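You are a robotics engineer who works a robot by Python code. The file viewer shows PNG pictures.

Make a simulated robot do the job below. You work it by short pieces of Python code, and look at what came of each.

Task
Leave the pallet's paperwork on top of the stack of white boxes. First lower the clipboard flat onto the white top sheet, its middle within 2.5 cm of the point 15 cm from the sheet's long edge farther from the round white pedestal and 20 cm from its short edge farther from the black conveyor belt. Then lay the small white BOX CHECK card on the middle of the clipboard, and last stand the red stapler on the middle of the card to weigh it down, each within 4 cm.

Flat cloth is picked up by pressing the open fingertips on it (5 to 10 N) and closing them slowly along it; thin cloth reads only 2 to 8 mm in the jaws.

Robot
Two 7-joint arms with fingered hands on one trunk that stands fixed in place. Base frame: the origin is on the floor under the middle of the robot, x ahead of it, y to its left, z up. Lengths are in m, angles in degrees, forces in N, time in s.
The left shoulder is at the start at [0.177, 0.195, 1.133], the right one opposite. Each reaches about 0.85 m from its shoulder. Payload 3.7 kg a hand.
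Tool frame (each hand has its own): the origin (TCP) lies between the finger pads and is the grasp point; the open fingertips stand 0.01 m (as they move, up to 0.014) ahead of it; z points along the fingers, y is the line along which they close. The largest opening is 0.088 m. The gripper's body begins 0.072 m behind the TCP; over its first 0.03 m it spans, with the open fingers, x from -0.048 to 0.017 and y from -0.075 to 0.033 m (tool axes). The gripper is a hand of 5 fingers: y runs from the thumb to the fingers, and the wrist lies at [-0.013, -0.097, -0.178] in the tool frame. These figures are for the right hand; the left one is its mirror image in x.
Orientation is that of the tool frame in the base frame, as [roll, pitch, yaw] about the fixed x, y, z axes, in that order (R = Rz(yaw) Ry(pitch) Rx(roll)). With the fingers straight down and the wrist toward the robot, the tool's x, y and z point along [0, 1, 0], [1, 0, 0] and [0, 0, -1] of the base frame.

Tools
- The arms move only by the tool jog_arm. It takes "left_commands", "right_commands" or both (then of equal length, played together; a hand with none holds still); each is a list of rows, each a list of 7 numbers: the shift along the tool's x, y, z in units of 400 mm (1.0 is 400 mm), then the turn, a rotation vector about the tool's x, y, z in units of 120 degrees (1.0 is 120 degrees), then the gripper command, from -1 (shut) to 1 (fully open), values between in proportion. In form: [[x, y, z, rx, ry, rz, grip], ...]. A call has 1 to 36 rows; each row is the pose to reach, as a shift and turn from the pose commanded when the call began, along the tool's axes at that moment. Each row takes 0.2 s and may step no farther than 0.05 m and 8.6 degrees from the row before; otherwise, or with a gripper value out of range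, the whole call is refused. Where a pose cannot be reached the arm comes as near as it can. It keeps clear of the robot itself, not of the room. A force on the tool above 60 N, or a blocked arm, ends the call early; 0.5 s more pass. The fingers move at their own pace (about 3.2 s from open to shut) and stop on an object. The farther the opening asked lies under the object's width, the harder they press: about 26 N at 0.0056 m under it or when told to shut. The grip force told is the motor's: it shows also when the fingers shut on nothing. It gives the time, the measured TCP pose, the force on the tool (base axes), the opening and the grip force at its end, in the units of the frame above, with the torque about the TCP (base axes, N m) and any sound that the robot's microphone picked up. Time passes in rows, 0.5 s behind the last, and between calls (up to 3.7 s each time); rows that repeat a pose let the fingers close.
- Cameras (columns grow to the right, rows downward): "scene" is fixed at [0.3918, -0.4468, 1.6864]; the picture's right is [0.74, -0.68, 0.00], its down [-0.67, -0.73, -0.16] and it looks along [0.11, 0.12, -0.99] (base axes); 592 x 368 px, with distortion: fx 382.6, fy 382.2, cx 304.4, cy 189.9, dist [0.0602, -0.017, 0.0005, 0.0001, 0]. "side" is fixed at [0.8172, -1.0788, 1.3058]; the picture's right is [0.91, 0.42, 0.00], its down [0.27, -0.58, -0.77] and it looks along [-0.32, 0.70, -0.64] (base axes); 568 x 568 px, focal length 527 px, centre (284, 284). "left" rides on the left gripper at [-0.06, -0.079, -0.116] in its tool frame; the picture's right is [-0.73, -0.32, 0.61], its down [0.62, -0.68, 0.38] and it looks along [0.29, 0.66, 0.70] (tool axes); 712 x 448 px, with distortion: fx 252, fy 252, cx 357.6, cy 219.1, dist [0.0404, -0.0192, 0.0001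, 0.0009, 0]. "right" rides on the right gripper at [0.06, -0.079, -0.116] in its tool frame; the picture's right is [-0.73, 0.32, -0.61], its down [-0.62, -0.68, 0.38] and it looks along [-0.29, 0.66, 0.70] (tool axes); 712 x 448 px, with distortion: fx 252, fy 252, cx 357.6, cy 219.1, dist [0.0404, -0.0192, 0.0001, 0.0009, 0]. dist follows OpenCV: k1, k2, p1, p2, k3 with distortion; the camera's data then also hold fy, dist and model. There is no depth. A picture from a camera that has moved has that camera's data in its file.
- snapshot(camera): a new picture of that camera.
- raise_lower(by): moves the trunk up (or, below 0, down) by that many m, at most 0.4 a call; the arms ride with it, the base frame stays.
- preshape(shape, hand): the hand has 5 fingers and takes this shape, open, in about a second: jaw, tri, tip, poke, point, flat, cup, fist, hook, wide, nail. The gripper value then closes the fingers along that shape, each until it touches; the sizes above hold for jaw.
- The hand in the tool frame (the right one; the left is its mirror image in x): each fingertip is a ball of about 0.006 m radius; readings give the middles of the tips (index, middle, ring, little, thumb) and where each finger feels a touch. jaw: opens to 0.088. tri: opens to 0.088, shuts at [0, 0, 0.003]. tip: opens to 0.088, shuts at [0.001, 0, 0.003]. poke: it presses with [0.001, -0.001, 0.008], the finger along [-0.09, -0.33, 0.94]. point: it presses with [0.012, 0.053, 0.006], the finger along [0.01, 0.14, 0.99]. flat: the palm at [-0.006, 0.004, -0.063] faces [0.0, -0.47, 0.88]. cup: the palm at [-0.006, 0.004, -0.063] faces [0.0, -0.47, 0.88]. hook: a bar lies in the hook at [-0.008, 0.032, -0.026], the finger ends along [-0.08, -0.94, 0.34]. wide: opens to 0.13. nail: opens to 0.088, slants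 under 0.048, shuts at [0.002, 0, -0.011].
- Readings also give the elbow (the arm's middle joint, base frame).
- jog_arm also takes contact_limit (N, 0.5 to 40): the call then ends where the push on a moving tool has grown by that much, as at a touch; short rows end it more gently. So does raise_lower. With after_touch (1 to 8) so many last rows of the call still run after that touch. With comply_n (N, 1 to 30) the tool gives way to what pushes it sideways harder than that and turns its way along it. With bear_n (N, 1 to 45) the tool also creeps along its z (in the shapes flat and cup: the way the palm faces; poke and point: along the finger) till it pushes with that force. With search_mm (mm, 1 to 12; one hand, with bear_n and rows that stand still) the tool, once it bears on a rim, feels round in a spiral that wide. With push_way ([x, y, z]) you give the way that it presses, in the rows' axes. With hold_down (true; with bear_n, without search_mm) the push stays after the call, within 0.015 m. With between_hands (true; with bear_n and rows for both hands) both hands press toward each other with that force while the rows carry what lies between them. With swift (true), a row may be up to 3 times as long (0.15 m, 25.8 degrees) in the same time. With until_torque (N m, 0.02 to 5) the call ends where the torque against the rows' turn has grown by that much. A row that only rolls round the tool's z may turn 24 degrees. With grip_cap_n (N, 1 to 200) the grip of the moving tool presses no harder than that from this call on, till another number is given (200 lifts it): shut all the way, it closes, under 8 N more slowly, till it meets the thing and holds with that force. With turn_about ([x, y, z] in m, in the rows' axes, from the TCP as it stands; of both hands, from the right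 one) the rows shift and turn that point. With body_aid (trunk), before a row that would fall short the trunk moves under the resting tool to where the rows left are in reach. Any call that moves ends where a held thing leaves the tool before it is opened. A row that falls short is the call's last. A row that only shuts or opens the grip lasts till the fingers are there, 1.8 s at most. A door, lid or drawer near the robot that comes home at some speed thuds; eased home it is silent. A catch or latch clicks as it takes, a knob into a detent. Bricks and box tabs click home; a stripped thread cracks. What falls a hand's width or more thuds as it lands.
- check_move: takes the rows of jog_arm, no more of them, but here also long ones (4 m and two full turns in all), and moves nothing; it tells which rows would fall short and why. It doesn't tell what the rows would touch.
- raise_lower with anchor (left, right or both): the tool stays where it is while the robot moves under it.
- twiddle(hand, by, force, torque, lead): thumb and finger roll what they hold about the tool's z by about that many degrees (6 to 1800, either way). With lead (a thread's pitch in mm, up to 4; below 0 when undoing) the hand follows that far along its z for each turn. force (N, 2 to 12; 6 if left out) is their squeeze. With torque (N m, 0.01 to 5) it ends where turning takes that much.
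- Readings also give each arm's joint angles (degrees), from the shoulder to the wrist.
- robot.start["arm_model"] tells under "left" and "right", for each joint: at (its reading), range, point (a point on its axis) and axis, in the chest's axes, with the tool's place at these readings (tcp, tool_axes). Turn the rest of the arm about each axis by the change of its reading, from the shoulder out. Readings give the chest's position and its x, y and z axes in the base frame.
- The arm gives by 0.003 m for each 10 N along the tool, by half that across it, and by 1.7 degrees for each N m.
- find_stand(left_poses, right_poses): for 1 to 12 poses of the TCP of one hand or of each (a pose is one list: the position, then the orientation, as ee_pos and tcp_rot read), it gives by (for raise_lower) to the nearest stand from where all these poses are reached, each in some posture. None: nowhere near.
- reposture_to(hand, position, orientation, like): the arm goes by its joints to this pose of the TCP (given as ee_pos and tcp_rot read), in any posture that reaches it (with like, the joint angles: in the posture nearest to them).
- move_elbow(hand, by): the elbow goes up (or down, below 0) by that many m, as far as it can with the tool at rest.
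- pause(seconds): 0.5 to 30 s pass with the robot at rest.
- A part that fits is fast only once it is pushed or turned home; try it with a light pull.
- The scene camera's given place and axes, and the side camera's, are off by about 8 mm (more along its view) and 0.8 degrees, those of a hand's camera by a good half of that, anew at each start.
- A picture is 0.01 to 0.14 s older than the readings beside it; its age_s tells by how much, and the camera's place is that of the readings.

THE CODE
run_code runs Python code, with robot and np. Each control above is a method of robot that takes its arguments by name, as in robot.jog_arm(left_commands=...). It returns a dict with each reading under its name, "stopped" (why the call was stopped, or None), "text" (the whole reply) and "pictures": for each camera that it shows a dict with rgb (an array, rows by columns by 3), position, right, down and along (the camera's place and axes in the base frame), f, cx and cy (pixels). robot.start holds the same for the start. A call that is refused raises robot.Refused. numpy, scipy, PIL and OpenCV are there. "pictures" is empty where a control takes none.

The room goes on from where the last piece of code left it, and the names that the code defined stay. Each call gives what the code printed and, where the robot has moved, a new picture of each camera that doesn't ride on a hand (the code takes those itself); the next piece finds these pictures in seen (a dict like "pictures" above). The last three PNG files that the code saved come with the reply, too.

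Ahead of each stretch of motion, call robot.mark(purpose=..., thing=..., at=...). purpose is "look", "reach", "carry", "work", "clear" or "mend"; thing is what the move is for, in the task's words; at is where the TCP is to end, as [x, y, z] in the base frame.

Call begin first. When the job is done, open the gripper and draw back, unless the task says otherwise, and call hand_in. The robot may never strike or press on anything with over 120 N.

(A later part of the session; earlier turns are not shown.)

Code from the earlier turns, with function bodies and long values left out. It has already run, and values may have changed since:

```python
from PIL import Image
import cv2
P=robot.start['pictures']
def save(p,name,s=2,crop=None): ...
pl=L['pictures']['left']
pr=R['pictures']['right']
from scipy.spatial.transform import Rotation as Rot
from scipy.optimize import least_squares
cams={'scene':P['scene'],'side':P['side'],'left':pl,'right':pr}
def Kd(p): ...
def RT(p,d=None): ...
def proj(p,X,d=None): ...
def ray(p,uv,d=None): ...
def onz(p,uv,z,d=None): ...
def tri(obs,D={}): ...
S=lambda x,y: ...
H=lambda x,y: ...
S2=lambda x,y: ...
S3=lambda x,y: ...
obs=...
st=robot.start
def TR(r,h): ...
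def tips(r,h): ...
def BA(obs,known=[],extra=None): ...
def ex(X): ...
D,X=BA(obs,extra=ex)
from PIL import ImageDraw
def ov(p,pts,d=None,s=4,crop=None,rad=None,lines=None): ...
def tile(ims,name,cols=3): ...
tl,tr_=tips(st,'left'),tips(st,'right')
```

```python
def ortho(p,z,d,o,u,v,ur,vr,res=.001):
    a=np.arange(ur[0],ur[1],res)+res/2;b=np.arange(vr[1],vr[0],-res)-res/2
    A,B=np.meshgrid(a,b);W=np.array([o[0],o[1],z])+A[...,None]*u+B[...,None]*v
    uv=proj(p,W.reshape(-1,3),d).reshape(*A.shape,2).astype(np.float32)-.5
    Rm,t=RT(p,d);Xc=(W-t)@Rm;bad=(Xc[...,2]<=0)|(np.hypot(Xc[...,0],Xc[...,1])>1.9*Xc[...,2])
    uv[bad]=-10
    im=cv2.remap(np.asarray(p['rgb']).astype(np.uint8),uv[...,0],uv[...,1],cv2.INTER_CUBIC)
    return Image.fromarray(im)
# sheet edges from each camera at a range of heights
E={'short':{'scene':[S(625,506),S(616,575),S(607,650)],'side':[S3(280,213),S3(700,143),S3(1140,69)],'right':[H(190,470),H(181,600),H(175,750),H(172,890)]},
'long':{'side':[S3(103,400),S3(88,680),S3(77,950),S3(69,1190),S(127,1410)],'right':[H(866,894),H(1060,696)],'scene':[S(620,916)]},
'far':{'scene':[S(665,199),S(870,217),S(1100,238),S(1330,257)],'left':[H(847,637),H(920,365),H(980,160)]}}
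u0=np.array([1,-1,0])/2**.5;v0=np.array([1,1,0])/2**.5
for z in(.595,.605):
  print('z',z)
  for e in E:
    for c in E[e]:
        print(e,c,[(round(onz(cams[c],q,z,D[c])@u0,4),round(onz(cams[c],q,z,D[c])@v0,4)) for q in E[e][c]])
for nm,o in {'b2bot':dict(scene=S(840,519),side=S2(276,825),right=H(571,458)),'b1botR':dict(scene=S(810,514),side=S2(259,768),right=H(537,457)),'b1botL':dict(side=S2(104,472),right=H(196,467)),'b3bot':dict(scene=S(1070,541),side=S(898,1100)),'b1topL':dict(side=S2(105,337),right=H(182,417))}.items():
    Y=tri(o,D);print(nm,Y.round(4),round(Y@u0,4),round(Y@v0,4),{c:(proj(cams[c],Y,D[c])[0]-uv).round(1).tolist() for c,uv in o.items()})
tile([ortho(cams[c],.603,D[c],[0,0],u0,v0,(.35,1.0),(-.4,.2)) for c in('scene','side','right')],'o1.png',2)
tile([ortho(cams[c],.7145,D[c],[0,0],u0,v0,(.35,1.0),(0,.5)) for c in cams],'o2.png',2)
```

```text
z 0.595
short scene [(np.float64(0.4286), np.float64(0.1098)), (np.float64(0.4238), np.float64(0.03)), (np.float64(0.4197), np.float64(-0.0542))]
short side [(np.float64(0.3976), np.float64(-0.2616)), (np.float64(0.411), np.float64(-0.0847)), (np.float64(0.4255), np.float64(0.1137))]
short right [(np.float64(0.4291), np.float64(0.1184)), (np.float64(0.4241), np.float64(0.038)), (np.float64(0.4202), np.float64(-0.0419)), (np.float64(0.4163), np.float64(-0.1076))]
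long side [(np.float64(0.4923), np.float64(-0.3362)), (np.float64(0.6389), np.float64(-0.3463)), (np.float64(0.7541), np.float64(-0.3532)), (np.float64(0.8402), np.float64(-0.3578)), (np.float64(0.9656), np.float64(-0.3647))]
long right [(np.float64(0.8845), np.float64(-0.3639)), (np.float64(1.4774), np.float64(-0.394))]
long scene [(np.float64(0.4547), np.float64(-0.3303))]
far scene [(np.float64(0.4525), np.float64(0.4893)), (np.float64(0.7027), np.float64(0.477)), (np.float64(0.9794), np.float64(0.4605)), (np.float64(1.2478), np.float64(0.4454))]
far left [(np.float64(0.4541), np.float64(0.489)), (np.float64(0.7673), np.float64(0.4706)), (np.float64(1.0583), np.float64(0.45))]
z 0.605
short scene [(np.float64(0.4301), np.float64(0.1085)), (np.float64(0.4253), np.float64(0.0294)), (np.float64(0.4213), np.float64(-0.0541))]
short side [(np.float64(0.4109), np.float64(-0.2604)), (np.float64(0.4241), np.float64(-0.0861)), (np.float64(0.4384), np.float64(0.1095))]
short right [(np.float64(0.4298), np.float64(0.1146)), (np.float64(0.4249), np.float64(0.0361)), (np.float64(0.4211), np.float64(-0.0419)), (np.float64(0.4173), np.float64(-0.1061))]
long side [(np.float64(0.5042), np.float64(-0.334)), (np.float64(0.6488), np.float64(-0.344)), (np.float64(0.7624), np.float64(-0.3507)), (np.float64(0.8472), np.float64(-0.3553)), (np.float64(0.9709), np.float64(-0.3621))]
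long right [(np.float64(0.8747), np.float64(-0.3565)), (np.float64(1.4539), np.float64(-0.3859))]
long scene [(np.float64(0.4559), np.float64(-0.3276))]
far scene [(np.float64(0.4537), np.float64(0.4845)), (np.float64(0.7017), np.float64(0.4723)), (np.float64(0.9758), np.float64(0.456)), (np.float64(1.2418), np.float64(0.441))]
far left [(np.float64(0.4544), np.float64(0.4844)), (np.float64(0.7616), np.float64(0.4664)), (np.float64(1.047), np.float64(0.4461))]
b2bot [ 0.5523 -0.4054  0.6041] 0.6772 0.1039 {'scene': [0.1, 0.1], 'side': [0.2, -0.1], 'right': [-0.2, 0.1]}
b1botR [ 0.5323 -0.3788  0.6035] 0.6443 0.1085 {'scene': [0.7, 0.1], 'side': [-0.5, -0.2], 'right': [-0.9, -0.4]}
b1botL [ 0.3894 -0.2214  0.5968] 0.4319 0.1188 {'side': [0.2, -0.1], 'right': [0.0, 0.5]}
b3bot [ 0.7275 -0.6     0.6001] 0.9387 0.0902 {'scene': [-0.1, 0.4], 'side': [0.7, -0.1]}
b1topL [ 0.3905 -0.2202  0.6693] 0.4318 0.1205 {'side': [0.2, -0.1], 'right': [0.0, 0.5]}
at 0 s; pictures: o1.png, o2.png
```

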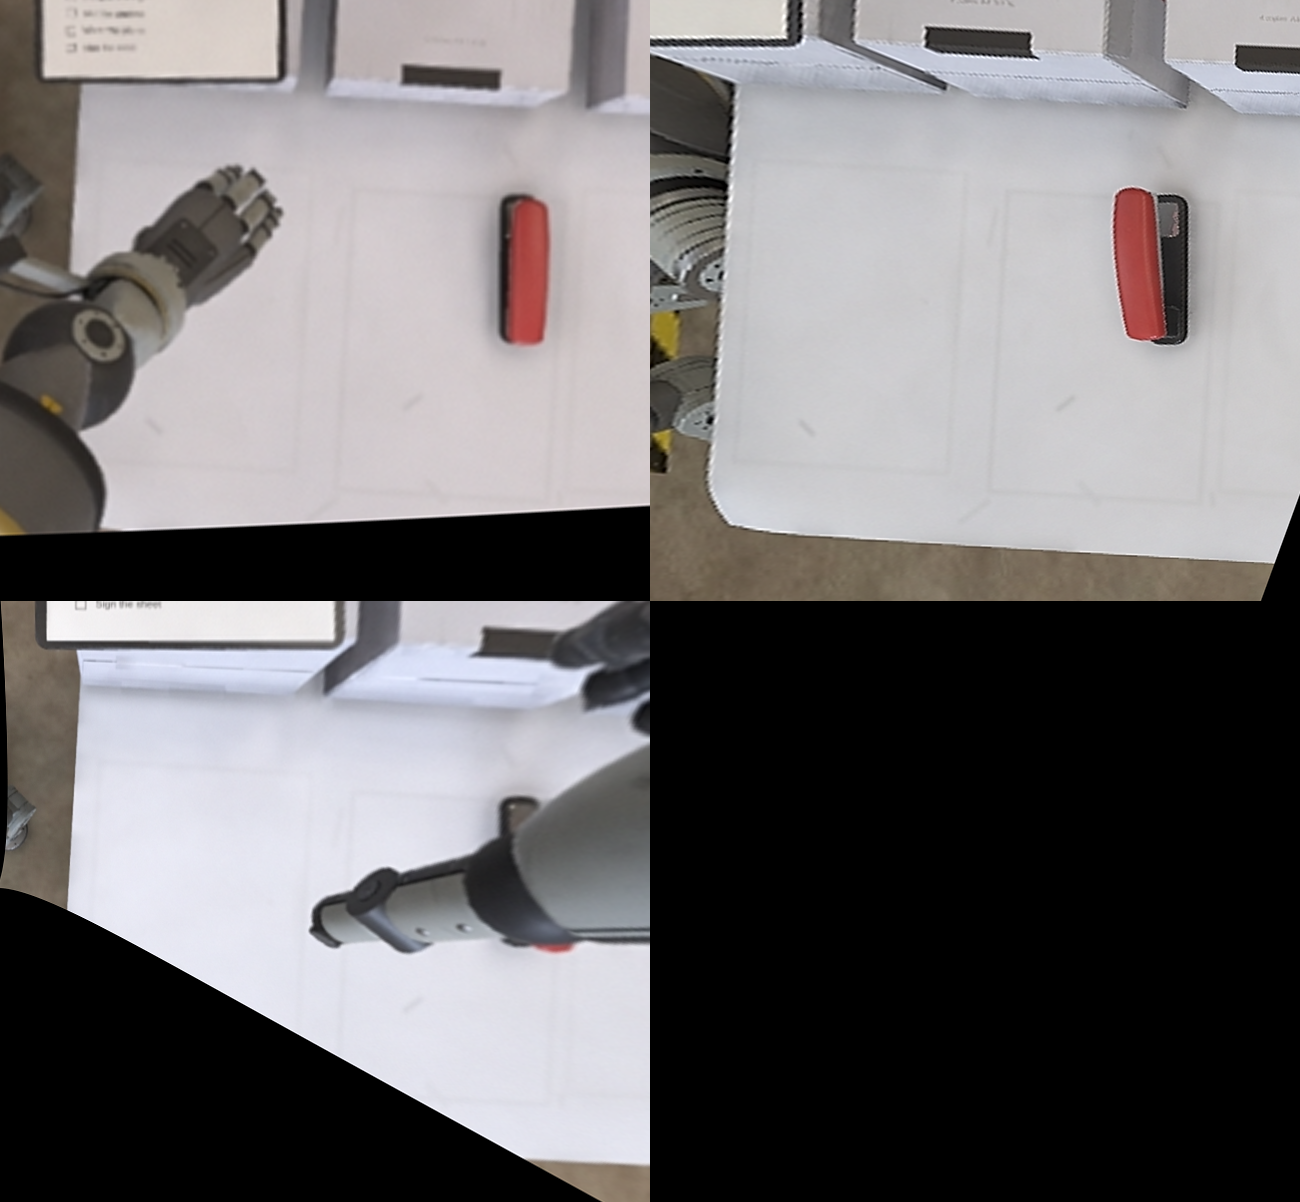

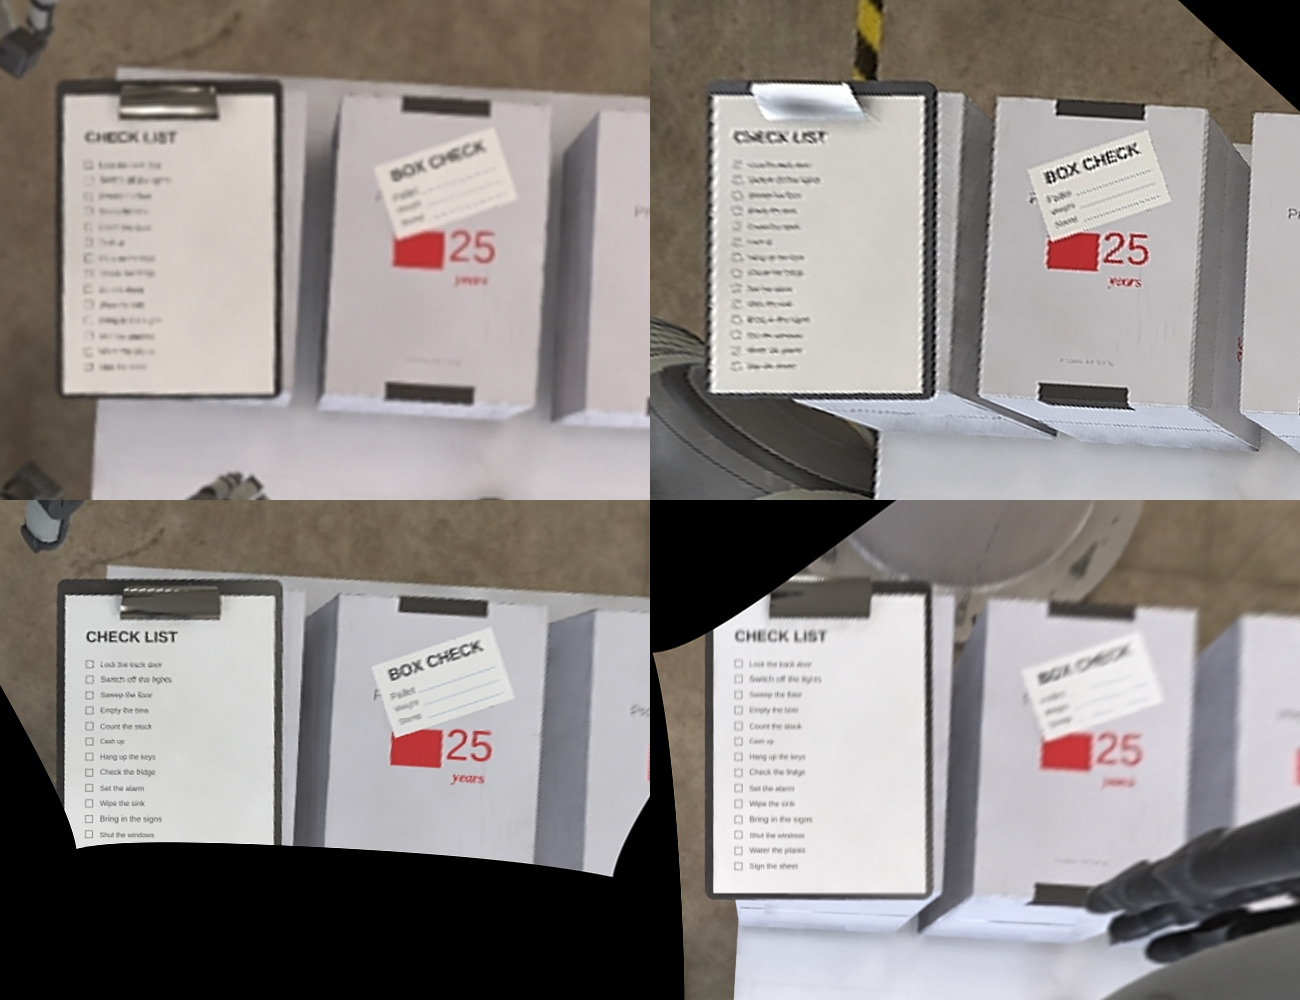

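```python
def virt(p,d,az,el,f=500,w=1000,h=700):
    a,e=np.radians([az,el]);al=np.array([np.cos(a)*np.cos(e),np.sin(a)*np.cos(e),np.sin(e)]);ri=np.array([np.sin(a),-np.cos(a),0]);dn=np.cross(al,ri)
    A,B=np.meshgrid((np.arange(w)-w/2)/f,(np.arange(h)-h/2)/f)
    Rm,t=RT(p,d);W=t+al+A[...,None]*ri+B[...,None]*dn
    uv=proj(p,W.reshape(-1,3),d).reshape(h,w,2).astype(np.float32)-.5
    Xc=(W-t)@Rm;uv[(Xc[...,2]<=0)|(np.hypot(Xc[...,0],Xc[...,1])>1.9*Xc[...,2])]=-10
    return Image.fromarray(cv2.remap(np.asarray(p['rgb']).astype(np.uint8),uv[...,0],uv[...,1],cv2.INTER_CUBIC))
tile([virt(pl,D['left'],20,-25,400,900,600),virt(pr,D['right'],-25,-20,400,900,600)],'v.png',1)
for q in [(1160,255),(1415,115),(1250,400),(1424,350)]:
    t,v=ray(pr,H(*q),D['right']);print(q,np.degrees(np.arctan2(v[1],v[0])).round(1),np.degrees(np.arcsin(v[2])).round(1))
tile([ov(pl,[],None,7,(490,75,595,180)),ov(P['side'],[],None,7,(395,245,500,350))],'c.png',2)
```

```text
(1160, 255) -30.6 -1.6
(1415, 115) -30.4 12.5
(1250, 400) -43.8 -1.7
(1424, 350) -44.4 7.0
at 0 s; pictures: v.png, c.png
```

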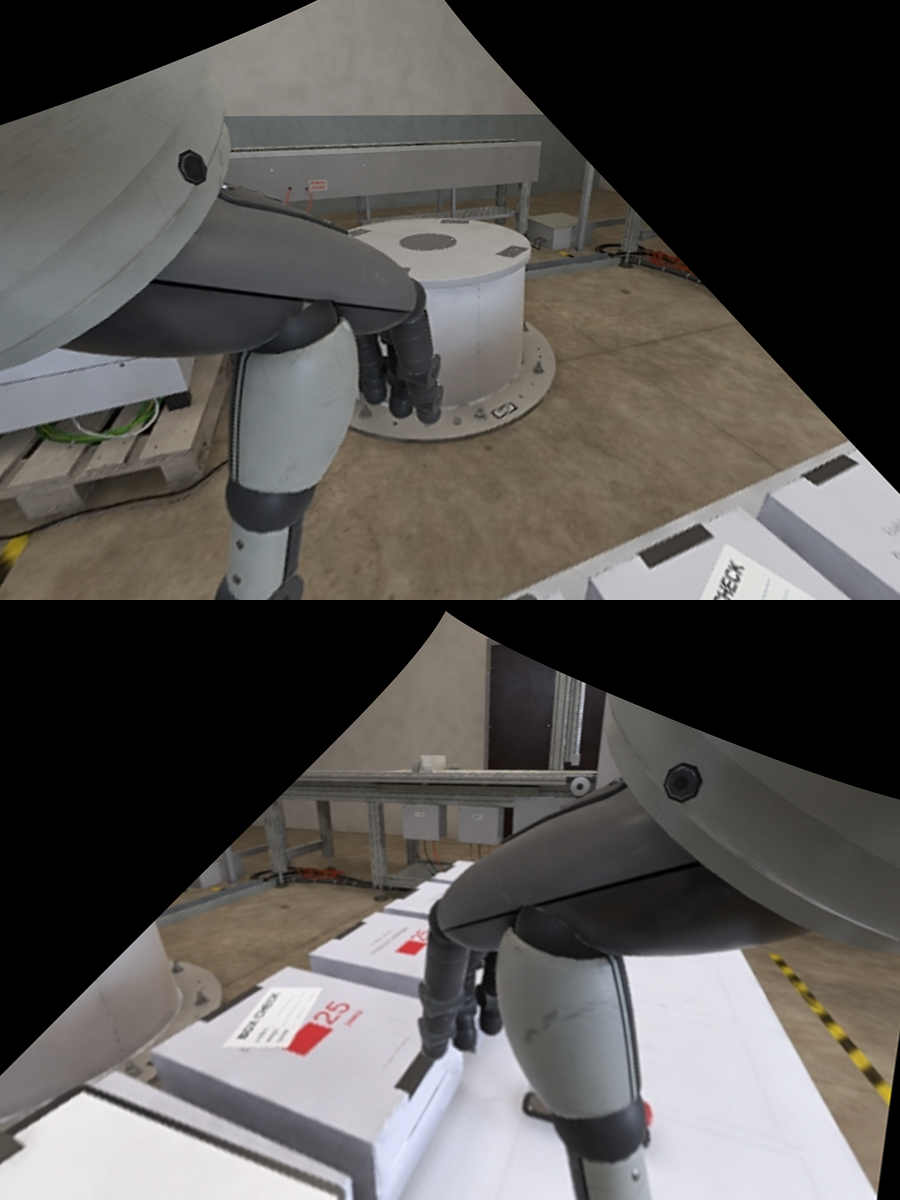

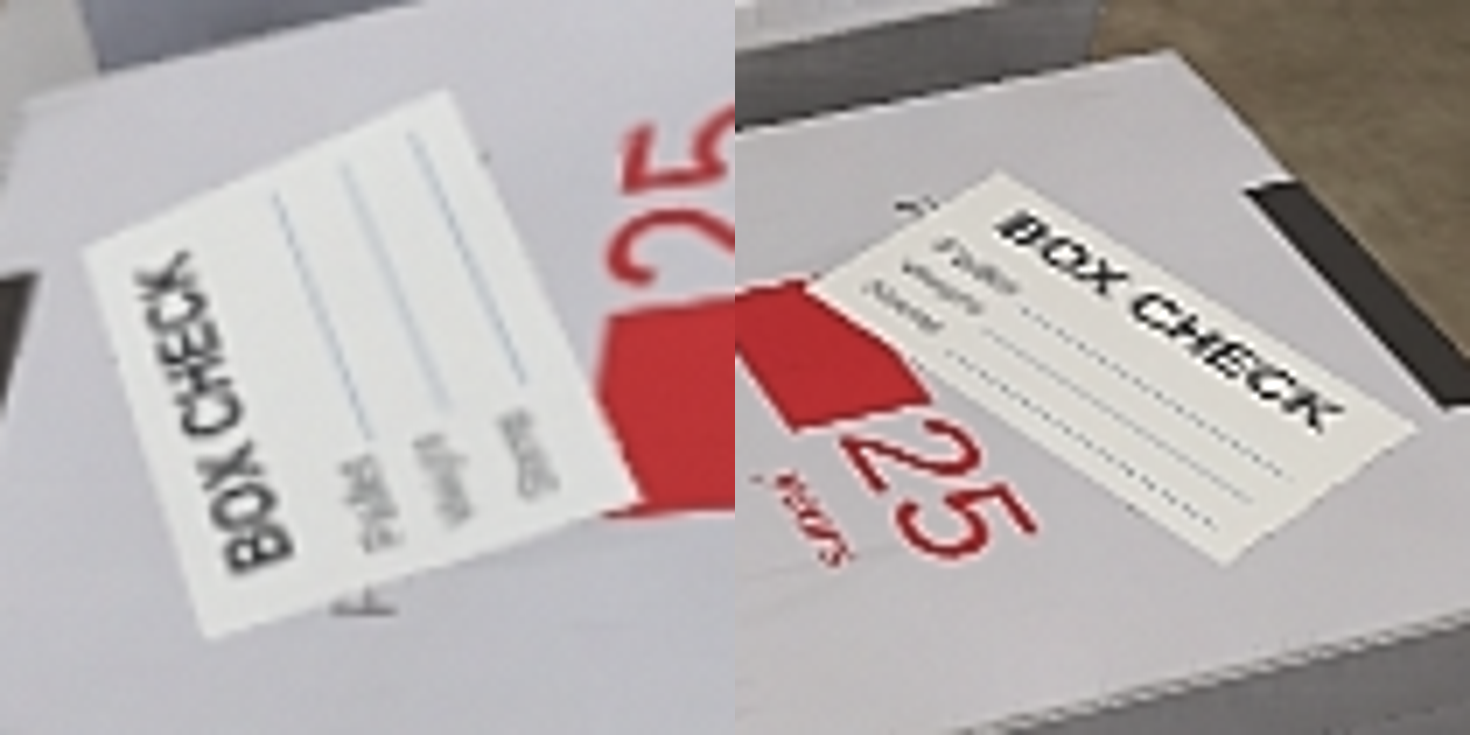

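```python
np.set_printoptions(suppress=True,linewidth=160)
Z=np.array([0,0,1.])
def W(a,b,z): return a*u0+b*v0+z*Z
def UV(p): return np.array([p@u0,p@v0,p[2]]).round(4)
def Rp(az,pitch):
    # tool z heads to azimuth az, pitched down; thumb on top
    a,e=np.radians([az,pitch]);h=np.array([np.cos(a),np.sin(a),0])
    z=h*np.cos(e)-Z*np.sin(e);y=-h*np.sin(e)-Z*np.cos(e)
    return np.array([np.cross(y,z),y,z]).T
def Rd(azy,tilt=0):
    # fingers down, y toward azy; tilt>0 leans z toward azy
    return Rp(azy+180,90+tilt)
def eul(Rm): return Rot.from_matrix(Rm).as_euler('xyz',degrees=True)
AM=st['arm_model']
def fk(q,h='right',r=st):
    m=AM[h];Rm=np.eye(3);t=np.zeros(3);pts=[]
    for i in range(7):
        p=np.array(m['point'][i]);a=np.array(m['axis'][i]);a=a/np.linalg.norm(a)
        pts.append(Rm@p+t)
        Ri=Rot.from_rotvec(a*np.radians(q[i]-m['at'][i])).as_matrix()
        t=t+Rm@(p-Ri@p);Rm=Rm@Ri
    C=np.array(r['chest axes']).T;c=np.array(r['chest position'])
    return c+C@(Rm@np.array(m['tcp'])+t),C@Rm@np.array(m['tool_axes']).T,c+np.array(pts)@C.T
def ik(p,Rm,q0,h='right',r=st,wc=.002):
    rg=np.array(AM[h]['range']);mid=rg.mean(1);hw=(rg[:,1]-rg[:,0])/2
    def f(q):
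        a,B,_=fk(q,h,r)
        return np.r_[(a-p)*10,Rot.from_matrix(B@Rm.T).as_rotvec()*2,wc*10*((q-mid)/hw)**3,(q-q0)*1e-4]
    s=least_squares(f,np.clip(q0,rg[:,0]+.1,rg[:,1]-.1),bounds=(rg[:,0],rg[:,1]),max_nfev=60)
    return s.x,np.linalg.norm(s.fun[:3])/10,np.degrees(np.linalg.norm(s.fun[3:6])/2)
def row(p0,R0,p,Rm,g): return [*(R0.T@(p-p0)/.4),*(np.degrees(Rot.from_matrix(R0.T@Rm).as_rotvec())/120),g]
p0,R0=TR(st,'right');q0=np.array(st['right_joint angles'])
print(fk(q0)[0],p0)
way=[(W(.37,.265,.72),Rp(-45,5)),(W(.428,.265,.712),Rp(-45,0)),(W(.428,.265,.78),Rp(-45,-10)),(W(.5,0.03,.78),Rp(-90,-10)),(W(.618,-.1,.70),Rp(-138,-10)),(W(.618,-.1,.645),Rp(-138,5)),(W(.618,-.1,.62),Rp(-138,30)),(W(.618,-.05,.645),Rp(-138,50))]
print(robot.check_move(right_commands=[row(p0,R0,p,Rm,1) for p,Rm in way])['text'])
from scipy.spatial.transform import Slerp
def sim(way,p,Rm,q,h='right',r=st):
    for p1,R1 in way:
        rv=Rot.from_matrix(Rm.T@R1).as_rotvec();n=int(max(np.linalg.norm(p1-p)/.08,np.linalg.norm(rv)/.35))+1
        for s in np.linspace(0,1,n+1)[1:]:
            q,e,ea=ik(p+(p1-p)*s,Rm@Rot.from_rotvec(rv*s).as_matrix(),q,h,r)
            k=fk(q,h,r)[2];print(q.round(0),round(e,3),round(ea,1),'elb',k[3].round(2),'wr',k[5].round(2))
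        print('-');p,Rm=p1,R1
    return q
sim(way,p0,R0,q0)
```

```text
[ 0.3730422  -0.41497658  0.91205199] [ 0.3732 -0.4157  0.9128]
right hand would fall short: row 1, 2, 3, 4 (row 1: joint 4 at its end (1 is at the shoulder); short by 0.398 m and 147.0 degrees; another posture of the arm reaches the last pose; with body_aid the robot looks for a place from which the rows are in reach)
right fingertips at the last pose, as now bent (base frame): [[0.426, -0.444, 0.612], [0.435, -0.454, 0.61], [0.446, -0.463, 0.613], [0.461, -0.467, 0.626], [0.373, -0.498, 0.676]]
[ 49. 125. -63. 144.  47. -22.  45.] 0.019 5.0 elb [ 0.12 -0.48  1.29] wr [ 0.32 -0.4   1.07]
[ 25. 113. -34. 144.  49. -42.  37.] 0.033 8.3 elb [ 0.2  -0.51  1.25] wr [ 0.37 -0.34  1.05]
[-27. 126.  15. 144.  44. -60.  49.] 0.036 8.2 elb [ 0.35 -0.46  1.23] wr [ 0.4  -0.24  1.02]
[-52. 140.  35. 144.  42. -82.  50.] 0.02 4.4 elb [ 0.44 -0.39  1.17] wr [ 0.38 -0.16  0.98]
[-66. 147.  46. 142.  40. -96.  38.] 0.003 0.9 elb [ 0.47 -0.36  1.1 ] wr [ 0.36 -0.11  0.96]
[-66. 147.  48. 139.  41. -90.  18.] 0.037 10.8 elb [ 0.47 -0.36  1.1 ] wr [ 0.37 -0.1   0.96]
[-66. 147.  48. 138.  39. -84.  -1.] 0.07 20.3 elb [ 0.47 -0.36  1.1 ] wr [ 0.38 -0.1   0.95]
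[-66. 147.  47. 137.  35. -78. -20.] 0.101 29.1 elb [ 0.47 -0.36  1.1 ] wr [ 0.39 -0.11  0.95]
-
[-66. 147.  43. 132.  31. -81. -22.] 0.09 25.9 elb [ 0.47 -0.36  1.1 ] wr [ 0.4  -0.12  0.92]
-
[-66. 147.  49. 137.  31. -98. -25.] 0.088 25.0 elb [ 0.47 -0.36  1.11] wr [ 0.39 -0.1   0.95]
-
[ -66.  147.   47.  136.   41. -103.  -12.] 0.077 21.1 elb [ 0.47 -0.36  1.1 ] wr [ 0.39 -0.11  0.95]
[ -66.  147.   44.  134.   51. -106.    0.] 0.06 16.4 elb [ 0.47 -0.36  1.1 ] wr [ 0.39 -0.11  0.93]
[ -66.  147.   38.  131.   59. -105.   11.] 0.041 11.1 elb [ 0.47 -0.36  1.1 ] wr [ 0.4  -0.13  0.91]
[ -66.  147.   31.  127.   65. -102.   19.] 0.02 5.6 elb [ 0.46 -0.36  1.1 ] wr [ 0.4  -0.16  0.88]
-
[-66. 147.  24. 114.  74. -90.  18.] 0.006 1.9 elb [ 0.46 -0.37  1.1 ] wr [ 0.44 -0.22  0.83]
[-66. 147.  15.  99.  86. -76.  10.] 0.003 1.0 elb [ 0.46 -0.37  1.1 ] wr [ 0.48 -0.3   0.8 ]
[-66. 147.   4.  84. 106. -63.  -3.] 0.014 4.0 elb [ 0.46 -0.37  1.1 ] wr [ 0.51 -0.39  0.79]
-
[-66. 147.   0.  86. 106. -43.  -3.] 0.02 4.7 elb [ 0.45 -0.38  1.1 ] wr [ 0.49 -0.41  0.79]
-
[-66. 143.   0.  86. 104. -34.  -4.] 0.008 1.6 elb [ 0.44 -0.39  1.1 ] wr [ 0.47 -0.42  0.79]
[-66. 132.   8.  87.  93. -30.  -4.] 0.0 0.0 elb [ 0.4  -0.44  1.1 ] wr [ 0.45 -0.45  0.79]
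-
[-53. 119.   9.  97.  85. -22.  -7.] 0.0 0.0 elb [ 0.34 -0.49  1.14] wr [ 0.44 -0.45  0.84]
-
at 0 s; pictures: scene, side
```

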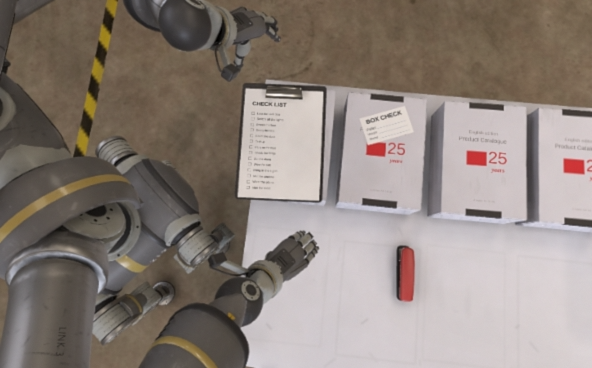

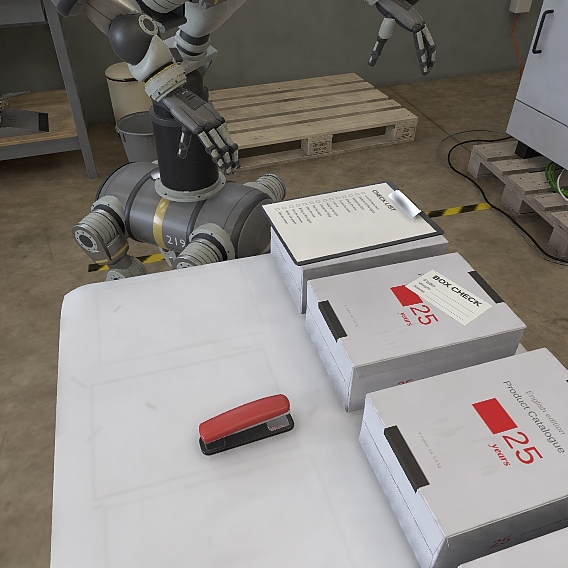

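```python
def sols(p,Rm,h='right',r=st,n=24):
    rg=np.array(AM[h]['range']);rs=np.random.RandomState(0);out=[]
    for i in range(n):
        q,e,ea=ik(p,Rm,rs.uniform(rg[:,0],rg[:,1]),h,r)
        if e<.003 and ea<1 and not any(np.abs(q-o).max()<15 for o in out): out.append(q)
    for q in out: print('   ',q.round(0),'elb',fk(q,h,r)[2][3].round(2))
    return out
import time;t0=time.time()
for i in(1,2,4,5,7):
    print(i,way[i][0].round(3));sols(*way[i])
print(time.time()-t0)
print('left');sols(*way[1],h='left')
print(robot.find_stand(right_poses=[[*p,*eul(Rm)] for p,Rm in way])['text'])
```

```text
1 [ 0.49  -0.115  0.712]
    [  86.   12. -124.  106. -152.  115.  158.] elb [ 0.46 -0.24  0.96]
    [ 13.  -1. -38. 106. 119.  87.  80.] elb [ 0.13 -0.17  0.8 ]
    [  14.   -1.  -39.  106.  -60.  -88. -100.] elb [ 0.13 -0.17  0.8 ]
2 [ 0.49  -0.115  0.78 ]
    [ 12.  -3. -41. 112. 107.  89.  75.] elb [ 0.12 -0.16  0.8 ]
    [  12.   -3.  -41.  112.  -73.  -89. -105.] elb [ 0.12 -0.16  0.8 ]
4 [ 0.366 -0.508  0.7  ]
    [  70.   58.  -93.   77. -122.  107.  169.] elb [ 0.32 -0.46  0.99]
    [ 39.  -3.  41.  77. 107.  96.  97.] elb [ 0.28 -0.2   0.81]
    [ 83. -13. 114.  77.  38.  50. 112.] elb [ 0.45 -0.15  0.95]
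    [ 50. -11.  61.  77.  89.  81.  95.] elb [ 0.33 -0.16  0.84]
    [ 44.  -7.  51.  77. -82. -89. -84.] elb [ 0.3  -0.18  0.82]
    [  75.   58. -101.   77.   62. -104.   -9.] elb [ 0.33 -0.46  1.  ]
    [  62.  -15.   80.   77. -107.  -68.  -83.] elb [ 0.38 -0.14  0.87]
    [ 68. -16.  90.  77.  64.  62. 100.] elb [ 0.4  -0.13  0.89]
    [  62.   58.  -80.   77.   51. -111.  -13.] elb [ 0.3  -0.46  0.97]
    [101.   2. 147.  78. 164. -44. -34.] elb [ 0.49 -0.22  1.03]
5 [ 0.366 -0.508  0.645]
    [  54.   59.  -71.   77. -129.   96.  165.] elb [ 0.28 -0.46  0.96]
    [ 38.  -2.  43.  77. 123.  91.  98.] elb [ 0.27 -0.21  0.81]
    [ 85.  -9. 120.  77.  53.  40. 100.] elb [ 0.46 -0.17  0.95]
    [ 60. -14.  81.  77.  91.  66.  90.] elb [ 0.37 -0.15  0.86]
    [ 42.  -6.  52.  77. -65. -86. -85.] elb [ 0.29 -0.18  0.82]
    [ 61.  60. -82.  77.  55. -93. -13.] elb [ 0.29 -0.47  0.98]
    [ 49. -10.  63.  77. 105.  78.  92.] elb [ 0.32 -0.16  0.83]
    [ 59. -13.  78.  77. -87. -67. -90.] elb [ 0.36 -0.15  0.86]
    [ 72. -14.  99.  77.  76.  54.  91.] elb [ 0.41 -0.15  0.9 ]
    [  39.   54.  -46.   77.   37. -103.  -23.] elb [ 0.25 -0.45  0.93]
7 [ 0.402 -0.472  0.645]
    [   9.   61.   -8.   97. -125.   73.  149.] elb [ 0.16 -0.48  0.96]
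    [  54.   79.  -74.   97. -111.   50.  162.] elb [ 0.23 -0.52  1.06]
    [ 55. -11.  75.  97. 146.  93.  62.] elb [ 0.35 -0.16  0.85]
    [ 20.  73. -31.  97.  64. -60. -23.] elb [ 0.19 -0.51  1.02]
    [  42.   -5.   59.   97.  -20. -100. -104.] elb [ 0.28 -0.19  0.82]
    [ -54.  140.  -11.   97. -131.   -2. -132.] elb [ 0.43 -0.41  1.15]
    [ 17.  22.  26.  97.  21. -99. -63.] elb [ 0.16 -0.33  0.83]
    [  85.  -10.  109.   97.  -57.  -70. -140.] elb [ 0.46 -0.17  0.95]
    [ 79. -11. 103.  97. 127.  75.  44.] elb [ 0.44 -0.16  0.93]
    [ 94.  -5. 120.  97. 117.  61.  34.] elb [ 0.48 -0.19  1.  ]
    [-53. 119.   9.  97.  85. -21.  -6.] elb [ 0.34 -0.48  1.14]
    [  8.  57.  -4.  97.  52. -76. -33.] elb [ 0.15 -0.47  0.95]
9.725883722305298
left
    [ 62.  24. -98. 110. 164.  53.  69.] elb [0.36 0.3  0.87]
    [  52.   24.  -87.  110.  -15.  -51. -122.] elb [0.32 0.31 0.85]
    [  68.   23. -105.  110.  -16.  -55. -104.] elb [0.38 0.3  0.89]
    [  3.  -9. -28. 110.   7. -45. 148.] elb [0.07 0.13 0.82]
by: 0.0
at 0 s; pictures: scene, side
```

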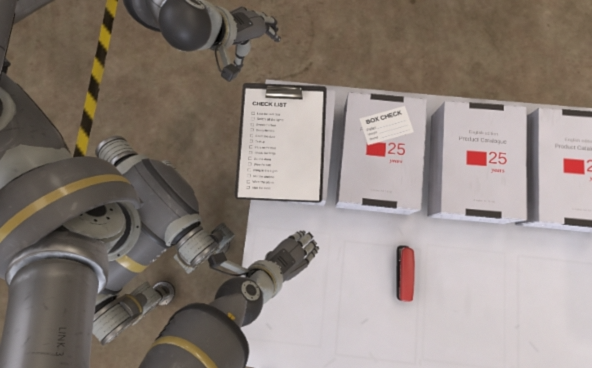

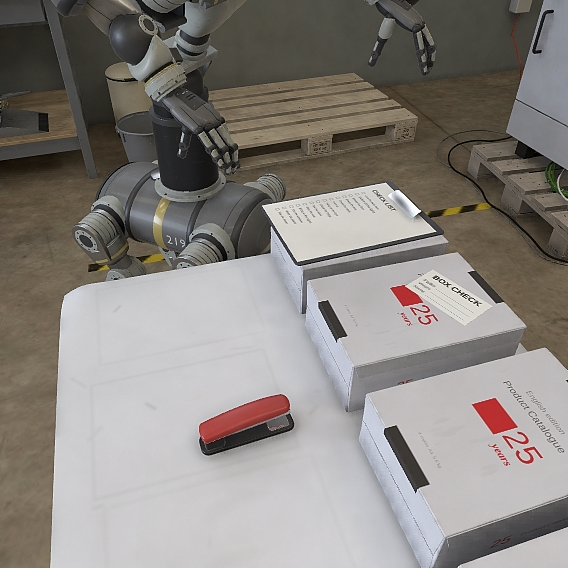

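```python
def ikj(p,Rm,q0,j1,h='right',r=st):
    def f(q):
        a,B,_=fk(q,h,r);return np.r_[(a-p)*10,Rot.from_matrix(B@Rm.T).as_rotvec()*2,(q[0]-j1)*.01]
    s=least_squares(f,q0);return s.x,s.cost
for nm,(p,Rm) in {'pre':(W(.36,.265,.725),Rp(-46,10)),'pre2':(W(.35,.265,.76),Rp(-46,20)),'g':(W(.426,.265,.713),Rp(-46,8)),'lift':(W(.426,.265,.79),Rp(-46,0))}.items():
  for j1 in(40,55,70):
    q,c=ikj(p,Rm,np.array([55,15,-88,106,-10,-100,-55.]),j1);print(nm,q.round(0),round(c,6),fk(q)[2][3].round(2))
for p,Rm in[(W(.36,.265,.725),Rp(-46,10)),(W(.35,.265,.76),Rp(-46,20))]:
  qp,_=ikj(p,Rm,np.array([55,15,-88,106,-10,-100,-55.]),58)
  for s in np.linspace(0,1,11):
    a,B,k=fk(q0+(qp-q0)*s);print(round(s,1),UV(a),'fing',UV(a+B@[-.02,.056,.005]),'thumb',UV(a+B@[0,-.056,.005]),'wr',k[5].round(2),'elb',k[3].round(2))
```

```text
pre [  40.   13.  -74.  111.  -24. -122.  -73.] 0.0 [ 0.27 -0.24  0.81]
pre [  55.   15.  -89.  111.   -4. -126.  -54.] 0.0 [ 0.34 -0.25  0.85]
pre [  70.   13. -104.  111.   17. -124.  -35.] 0.0 [ 0.4  -0.24  0.89]
pre2 [  40.   12.  -69.  121.  -16. -127.  -76.] 0.0 [ 0.27 -0.24  0.81]
pre2 [  55.   16.  -82.  121.    5. -129.  -56.] 0.0 [ 0.34 -0.26  0.85]
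pre2 [  70.   16.  -96.  121.   24. -125.  -37.] 0.0 [ 0.4  -0.26  0.9 ]
g [  40.   18.  -67.  109.  -23. -114.  -76.] 0.0 [ 0.27 -0.27  0.82]
g [  55.   22.  -84.  110.   -6. -118.  -60.] 0.0 [ 0.34 -0.29  0.86]
g [  70.   21. -101.  110.   11. -117.  -43.] 0.0 [ 0.4  -0.29  0.9 ]
lift [  40.   16.  -66.  118.  -36. -123.  -89.] 0.0 [ 0.27 -0.26  0.82]
lift [  55.   20.  -81.  118.  -17. -130.  -71.] 0.0 [ 0.34 -0.28  0.85]
lift [  70.   21.  -96.  118.    4. -132.  -51.] 0.0 [ 0.4  -0.28  0.9 ]
0.0 [ 0.5572 -0.0297  0.9121] fing [ 0.6109 -0.0041  0.9069] thumb [ 0.5177 -0.0693  0.9071] wr [ 0.28 -0.43  1.09] elb [ 0.09 -0.45  1.33]
0.1 [ 0.5789 -0.0263  0.8626] fing [0.6292 0.0057 0.8595] thumb [ 0.5455 -0.0713  0.8591] wr [ 0.3  -0.42  1.04] elb [ 0.11 -0.49  1.28]
0.2 [ 0.591  -0.0157  0.8133] fing [0.6367 0.0225 0.8096] thumb [ 0.5644 -0.0653  0.8139] wr [ 0.32 -0.41  0.99] elb [ 0.14 -0.52  1.22]
0.3 [0.5929 0.0022 0.7672] fing [0.6327 0.0462 0.7602] thumb [ 0.5738 -0.0502  0.7742] wr [ 0.34 -0.38  0.95] elb [ 0.17 -0.53  1.16]
0.4 [0.5847 0.0276 0.7273] fing [0.6173 0.0759 0.7147] thumb [ 0.5737 -0.0255  0.7424] wr [ 0.36 -0.34  0.91] elb [ 0.2  -0.53  1.1 ]
0.5 [0.5667 0.0598 0.6962] fing [0.5914 0.1103 0.6764] thumb [0.564  0.009  0.7202] wr [ 0.37 -0.29  0.87] elb [ 0.24 -0.51  1.04]
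0.6 [0.5398 0.0977 0.6761] fing [0.556  0.1478 0.6481] thumb [0.5449 0.0524 0.709 ] wr [ 0.38 -0.23  0.84] elb [ 0.27 -0.48  0.98]
0.7 [0.5048 0.1397 0.6684] fing [0.513  0.1862 0.632 ] thumb [0.5162 0.1029 0.7094] wr [ 0.38 -0.16  0.83] elb [ 0.3  -0.44  0.93]
0.8 [0.4625 0.1835 0.674 ] fing [0.464  0.2234 0.6296] thumb [0.4779 0.1578 0.7216] wr [ 0.38 -0.09  0.82] elb [ 0.32 -0.38  0.9 ]
0.9 [0.4138 0.2264 0.693 ] fing [0.411  0.2572 0.642 ] thumb [0.4304 0.2132 0.7451] wr [ 0.36 -0.02  0.83] elb [ 0.34 -0.32  0.87]
1.0 [0.36  0.265 0.725] fing [0.3555 0.2851 0.669 ] thumb [0.3746 0.2647 0.7793] wr [0.34 0.06 0.85] elb [ 0.35 -0.25  0.85]
0.0 [ 0.5572 -0.0297  0.9121] fing [ 0.6109 -0.0041  0.9069] thumb [ 0.5177 -0.0693  0.9071] wr [ 0.28 -0.43  1.09] elb [ 0.09 -0.45  1.33]
0.1 [ 0.5748 -0.0199  0.8657] fing [0.6249 0.0123 0.8626] thumb [ 0.5416 -0.0651  0.8619] wr [ 0.3  -0.42  1.05] elb [ 0.11 -0.49  1.28]
0.2 [ 0.5832 -0.0038  0.8207] fing [0.6286 0.0348 0.8172] thumb [ 0.557  -0.0535  0.8205] wr [ 0.32 -0.4   1.  ] elb [ 0.14 -0.51  1.22]
0.3 [0.5819 0.0185 0.7796] fing [0.6213 0.0629 0.7731] thumb [ 0.5633 -0.0342  0.7853] wr [ 0.34 -0.37  0.96] elb [ 0.17 -0.53  1.16]
0.4 [0.571  0.0466 0.745 ] fing [0.6031 0.0955 0.7333] thumb [ 0.5607 -0.0071  0.7582] wr [ 0.36 -0.32  0.93] elb [ 0.2  -0.53  1.1 ]
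0.5 [0.551  0.0795 0.719 ] fing [0.5747 0.1311 0.7004] thumb [0.5494 0.0277 0.7406] wr [ 0.37 -0.27  0.9 ] elb [ 0.24 -0.51  1.04]
0.6 [0.5227 0.1163 0.7034] fing [0.5373 0.1677 0.6769] thumb [0.5297 0.0694 0.7336] wr [ 0.38 -0.22  0.88] elb [ 0.27 -0.48  0.99]
0.7 [0.4873 0.1553 0.6994] fing [0.4926 0.2035 0.6646] thumb [0.502  0.1165 0.7374] wr [ 0.38 -0.15  0.87] elb [ 0.3  -0.44  0.94]
0.8 [0.4458 0.1946 0.7075] fing [0.4426 0.2362 0.6649] thumb [0.4664 0.1669 0.7519] wr [ 0.38 -0.08  0.87] elb [ 0.32 -0.39  0.9 ]
0.9 [0.3996 0.232  0.7279] fing [0.3897 0.2641 0.6786] thumb [0.4235 0.2174 0.7767] wr [ 0.37 -0.02  0.89] elb [ 0.34 -0.33  0.87]
1.0 [0.35  0.265 0.76 ] fing [0.3359 0.2852 0.7057] thumb [0.3738 0.2646 0.8109] wr [0.35 0.05 0.91] elb [ 0.36 -0.26  0.86]
at 0 s; pictures: none, as the robot has not moved
```

```python
def stand(dz,dx=0):
    r=dict(st);r['chest position']=np.array(st['chest position'])+[dx,0,dz];return r
for dz,dx in((0,0),(.06,0),(.06,-.06),(.12,0),(.12,-.08)):
  r=stand(dz,dx)
  for az in(-46,-33,-20):
    vv=.268-.095*np.tan(np.radians(az+45));o=[]
    for p,Rm in[(W(.38,vv,.725),Rp(az,12)),(W(.426,vv,.713),Rp(az,8)),(W(.426,vv,.77),Rp(az,0))]:
        q,c=ikj(p,Rm,np.array([55,15,-88,106,-10,-100,-55.]),60,r=r);o.append(q[[3,5]].round(0))
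    print(dz,dx,az,o)
for x,z in[(.6,1.6),(.7,1.6),(.5,1.7),(.6,1.7),(.85,.7),(.9,.7),(.95,.7),(1.0,.7)]:
    print(x,z,robot.find_stand(right_poses=[[x,-.195,z,180,0,90]])['text'])
```

```text
0 0 -46 [array([ 112., -123.]), array([ 109., -118.]), array([ 114., -128.])]
0 0 -33 [array([ 121., -118.]), array([ 118., -112.]), array([ 124., -122.])]
0 0 -20 [array([ 129., -110.]), array([ 125., -103.]), array([ 132., -112.])]
0.06 0 -46 [array([ 102., -113.]), array([  98., -109.]), array([ 104., -120.])]
0.06 0 -33 [array([ 110., -109.]), array([ 107., -103.]), array([ 113., -114.])]
0.06 0 -20 [array([ 118., -102.]), array([114., -96.]), array([ 121., -106.])]
0.06 -0.06 -46 [array([  95., -108.]), array([  90., -103.]), array([  96., -113.])]
0.06 -0.06 -33 [array([ 105., -103.]), array([100., -97.]), array([ 107., -107.])]
0.06 -0.06 -20 [array([113., -95.]), array([108., -89.]), array([116., -98.])]
0.12 0 -46 [array([  90., -103.]), array([ 85., -99.]), array([  92., -112.])]
0.12 0 -33 [array([  98., -100.]), array([ 94., -95.]), array([ 101., -107.])]
0.12 0 -20 [array([105., -95.]), array([100., -89.]), array([ 109., -100.])]
0.12 -0.08 -46 [array([ 79., -96.]), array([ 72., -91.]), array([  81., -102.])]
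0.12 -0.08 -33 [array([ 90., -92.]), array([ 84., -86.]), array([ 93., -97.])]
0.12 -0.08 -20 [array([ 98., -85.]), array([ 93., -80.]), array([101., -89.])]
0.6 1.6 by: None
0.7 1.6 by: None
0.5 1.7 by: None
0.6 1.7 by: None
0.85 0.7 by: None
0.9 0.7 by: None
0.95 0.7 by: None
1.0 0.7 by: None
at 0 s; pictures: scene, side
```

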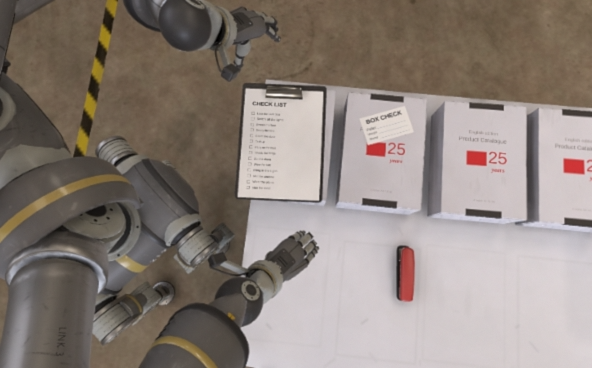

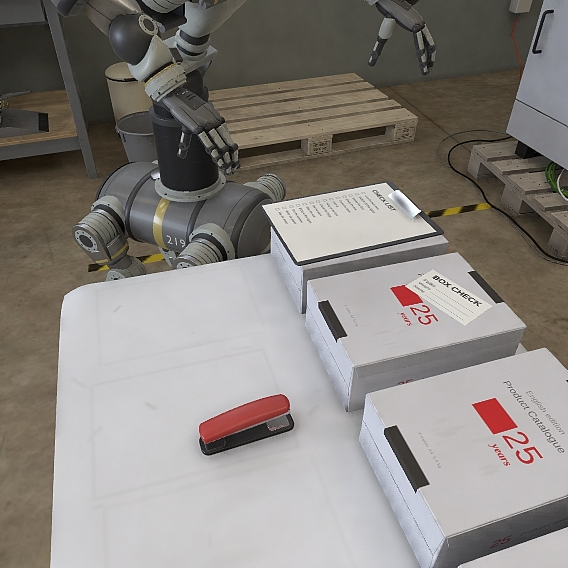

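```python
for p,Rm in[([.788,-.338,.72],Rd(0)),([.788,-.338,.72],Rd(-26)),([.788,-.338,.72],Rd(45)),([.788,-.338,.72],Rd(64)),([.8,-.195,.7],Rd(0)),([.83,-.195,.7],Rd(0)),([.85,-.195,.9],Rd(0)),([.4,-.4,.3],Rd(0)),([.4,-.4,.4],Rd(0)),([.5,-.4,1.3],Rd(0)),([.5,-.4,1.45],Rd(0)),([.565,-.664,.63],Rd(-45))]:
    print(p,eul(Rm).round(0),robot.find_stand(right_poses=[[*p,*eul(Rm)]])['text'],'|',robot.check_move(right_commands=[row(p0,R0,np.array(p),Rm,1)])['text'].split('\n')[0])
```

```text
[0.788, -0.338, 0.72] [180.   0.  90.] by: 0.0 | every row is in reach
[0.788, -0.338, 0.72] [180.   0.  64.] by: 0.0 | every row is in reach
[0.788, -0.338, 0.72] [180.   0. 135.] by: None | every row is in reach
[0.788, -0.338, 0.72] [180.   0. 154.] by: None | right hand would fall short: row 1 (row 1: the arm is stretched; short by 0.024 m and 3.0 degrees; the last pose is in reach with the trunk moved by -0.05 m; with body_aid the robot looks for a place from which the rows are in reach)
[0.8, -0.195, 0.7] [180.   0.  90.] by: 0.0 | every row is in reach
[0.83, -0.195, 0.7] [180.   0.  90.] by: None | every row is in reach
[0.85, -0.195, 0.9] [180.   0.  90.] by: 0.0 | every row is in reach
[0.4, -0.4, 0.3] [180.   0.  90.] by: None | right hand would fall short: row 1 (row 1: the arm is stretched; short by 0.063 m and 0.0 degrees; no clear posture reaches the last pose from here; with body_aid the robot looks for a place from which the rows are in reach)
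[0.4, -0.4, 0.4] [180.   0.  90.] by: 0.0 | every row is in reach
[0.5, -0.4, 1.3] [180.   0.  90.] by: 0.0 | every row is in reach
[0.5, -0.4, 1.45] [180.   0.  90.] by: 0.2 | every row is in reach
[0.565, -0.664, 0.63] [180.   0.  45.] by: 0.0 | every row is in reach
at 0 s; pictures: scene, side
```

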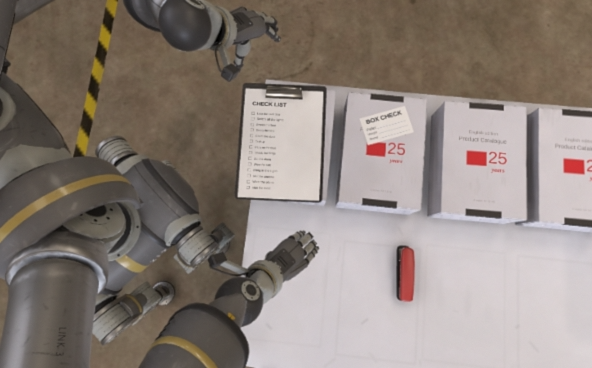

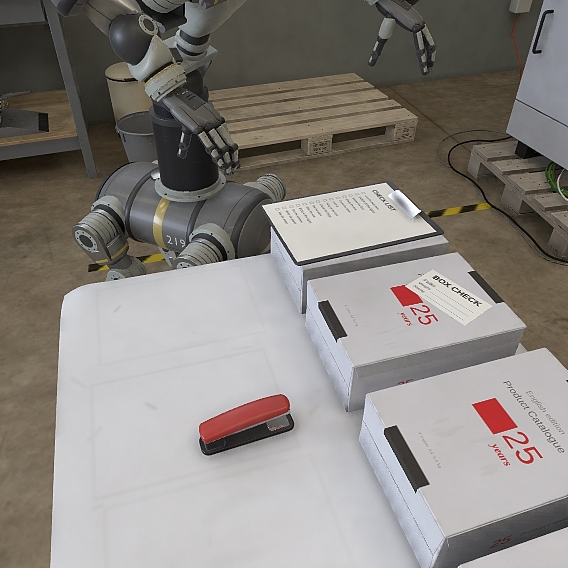

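```python
robot.mark(purpose='reach',thing='clipboard',at=W(.426,.255,.713).tolist())
r=robot.raise_lower(by=0.12);print(r['text'])
```

```text
time_s: 2.0
left_ee_pos: [0.5916, -0.0939, 1.1172]
left_tcp_rot: [-179.5, 0.1, 90.0]
left_wrist_force: [0.1, -1.3, 0.4]
left_torque: [0.01, 0.01, 0.0]
left_opening: 0.088
left_grip_force: 0.1
left_shape: jaw
left_fingertips: [[-0.0051, 0.0488, 0.0014], [0.0089, 0.0502, 0.0035], [0.0233, 0.05, -0.0007], [0.0357, 0.0486, -0.016], [-0.0011, -0.05, 0.0012]]
left_joint angles: [73.3, -0.4, -54.4, 89.1, 25.3, -106.7, 58.1]
left_elbow: [0.3951, 0.1656, 1.1424]
right_ee_pos: [0.3741, -0.4157, 1.0316]
right_tcp_rot: [-179.9, -0.1, 90.1]
right_wrist_force: [0.0, 0.4, -0.1]
right_torque: [0.01, 0.01, 0.05]
right_opening: 0.0882
right_grip_force: 0.0
right_shape: jaw
right_fingertips: [[0.0048, 0.0491, 0.0023], [-0.0089, 0.0502, 0.0031], [-0.0233, 0.05, 0.0], [-0.0363, 0.0478, -0.0161], [-0.0008, -0.0499, 0.0019]]
right_joint angles: [21.2, 123.2, -50.1, 133.7, 45.4, -17.2, 67.0]
right_elbow: [0.0588, -0.4865, 1.4203]
trunk travel left (down, up): [-0.276, 0.139]
chest position: [0.0636, -0.0004, 1.2604]
chest axes: [[0.994, 0.0, -0.1092], [-0.0001, 1.0, -0.0001], [0.1092, 0.0001, 0.994]]
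at 2 s; pictures: scene, side
```

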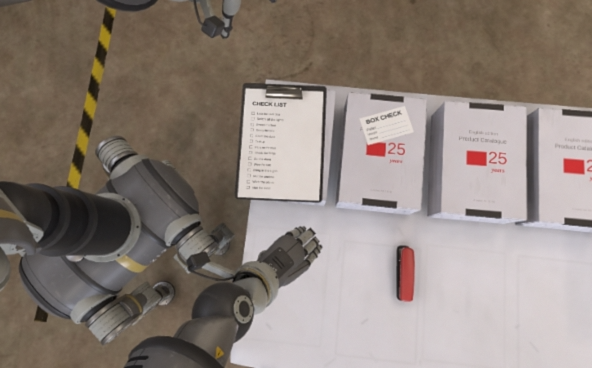

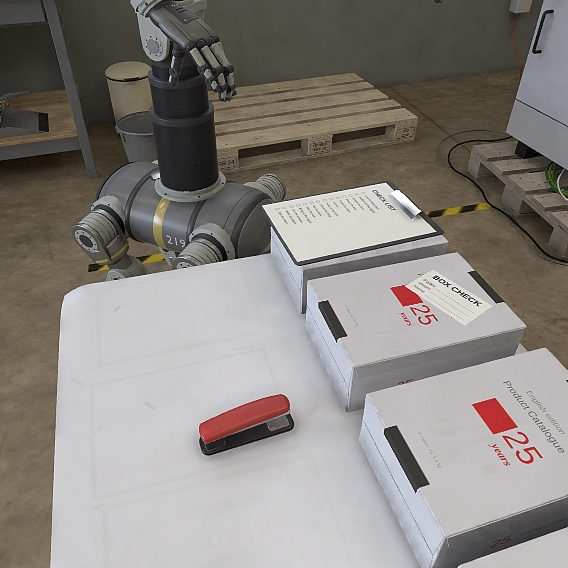

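```python
pr2=robot.snapshot(camera='right')['pictures']['right'];save(pr2,'r.png')
q0=np.array(r['right_joint angles'])
HP=np.array([[-.009,.05,.003],[-.036,.048,-.016],[0,-.05,.002],[-.03,.055,-.04],[.005,.055,-.04],[-.04,.03,-.08],[.06,-.079,-.116]])
def dbox(p,lo,hi): return np.linalg.norm(np.maximum(0,np.maximum(np.array(lo)-p,p-np.array(hi))))
for p,Rm in[(W(.36,.26,.735),Rp(-44,10)),(W(.33,.26,.76),Rp(-44,15)),(W(.33,.24,.78),Rp(-44,15)),(W(.34,.24,.80),Rp(-48,20)),(W(.31,.24,.76),Rp(-44,15))]:
  qp,c=ikj(p,Rm,np.array([40,15,-88,80,-10,-90,-55.]),38,r=r);o=[]
  for s in np.linspace(0,1,41):
    a,B,k=fk(q0+(qp-q0)*s,r=r);o.append(min(dbox(UV(a+B@h),[.405,.1,0],[1.6,.42,.72]) for h in HP))
  print(UV(p),qp.round(0),round(c,6),'clear',round(min(o),3),np.argmin(o),k[3].round(2),k[5].round(2))
for p,Rm in way[3:]:
    q,e,ea=ik(p,Rm,np.array([40,45,-80,60,30,-80,-20.]),r=r);print(q.round(0),round(e,3))
```

```text
[0.36  0.26  0.735] [ 38.  11. -89.  80.  -2. -98. -55.] 0.0 clear 0.0 25 [ 0.26 -0.23  0.98] [0.33 0.05 0.86]
[0.33 0.26 0.76] [  38.   11.  -88.   88.    2. -103.  -56.] 0.0 clear 0.0 25 [ 0.26 -0.23  0.98] [0.32 0.06 0.9 ]
[0.33 0.24 0.78] [  38.   15.  -88.   96.    2. -107.  -55.] 0.0 clear 0.0 26 [ 0.26 -0.25  0.98] [0.31 0.05 0.92]
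[0.34 0.24 0.8 ] [  38.   17.  -82.  100.    7. -109.  -56.] 0.0 clear 0.001 31 [ 0.26 -0.26  0.98] [0.33 0.04 0.95]
[0.31 0.24 0.76] [  38.   12.  -92.   92.    3. -105.  -51.] 0.0 clear 0.0 25 [ 0.26 -0.24  0.98] [0.29 0.06 0.9 ]
[  60.   30. -117.   84.   40. -109.  -10.] 0.0
[ 46.  21. -77.  11.  40. -84. -36.] 0.021
[ 43.  22. -58.  11.  32. -71. -39.] 0.021
[ 41.  28. -55.  12.  51. -57. -51.] 0.001
[ 32.  46. -55.  50.  65. -54. -43.] 0.0
at 2 s; pictures: r.png
```

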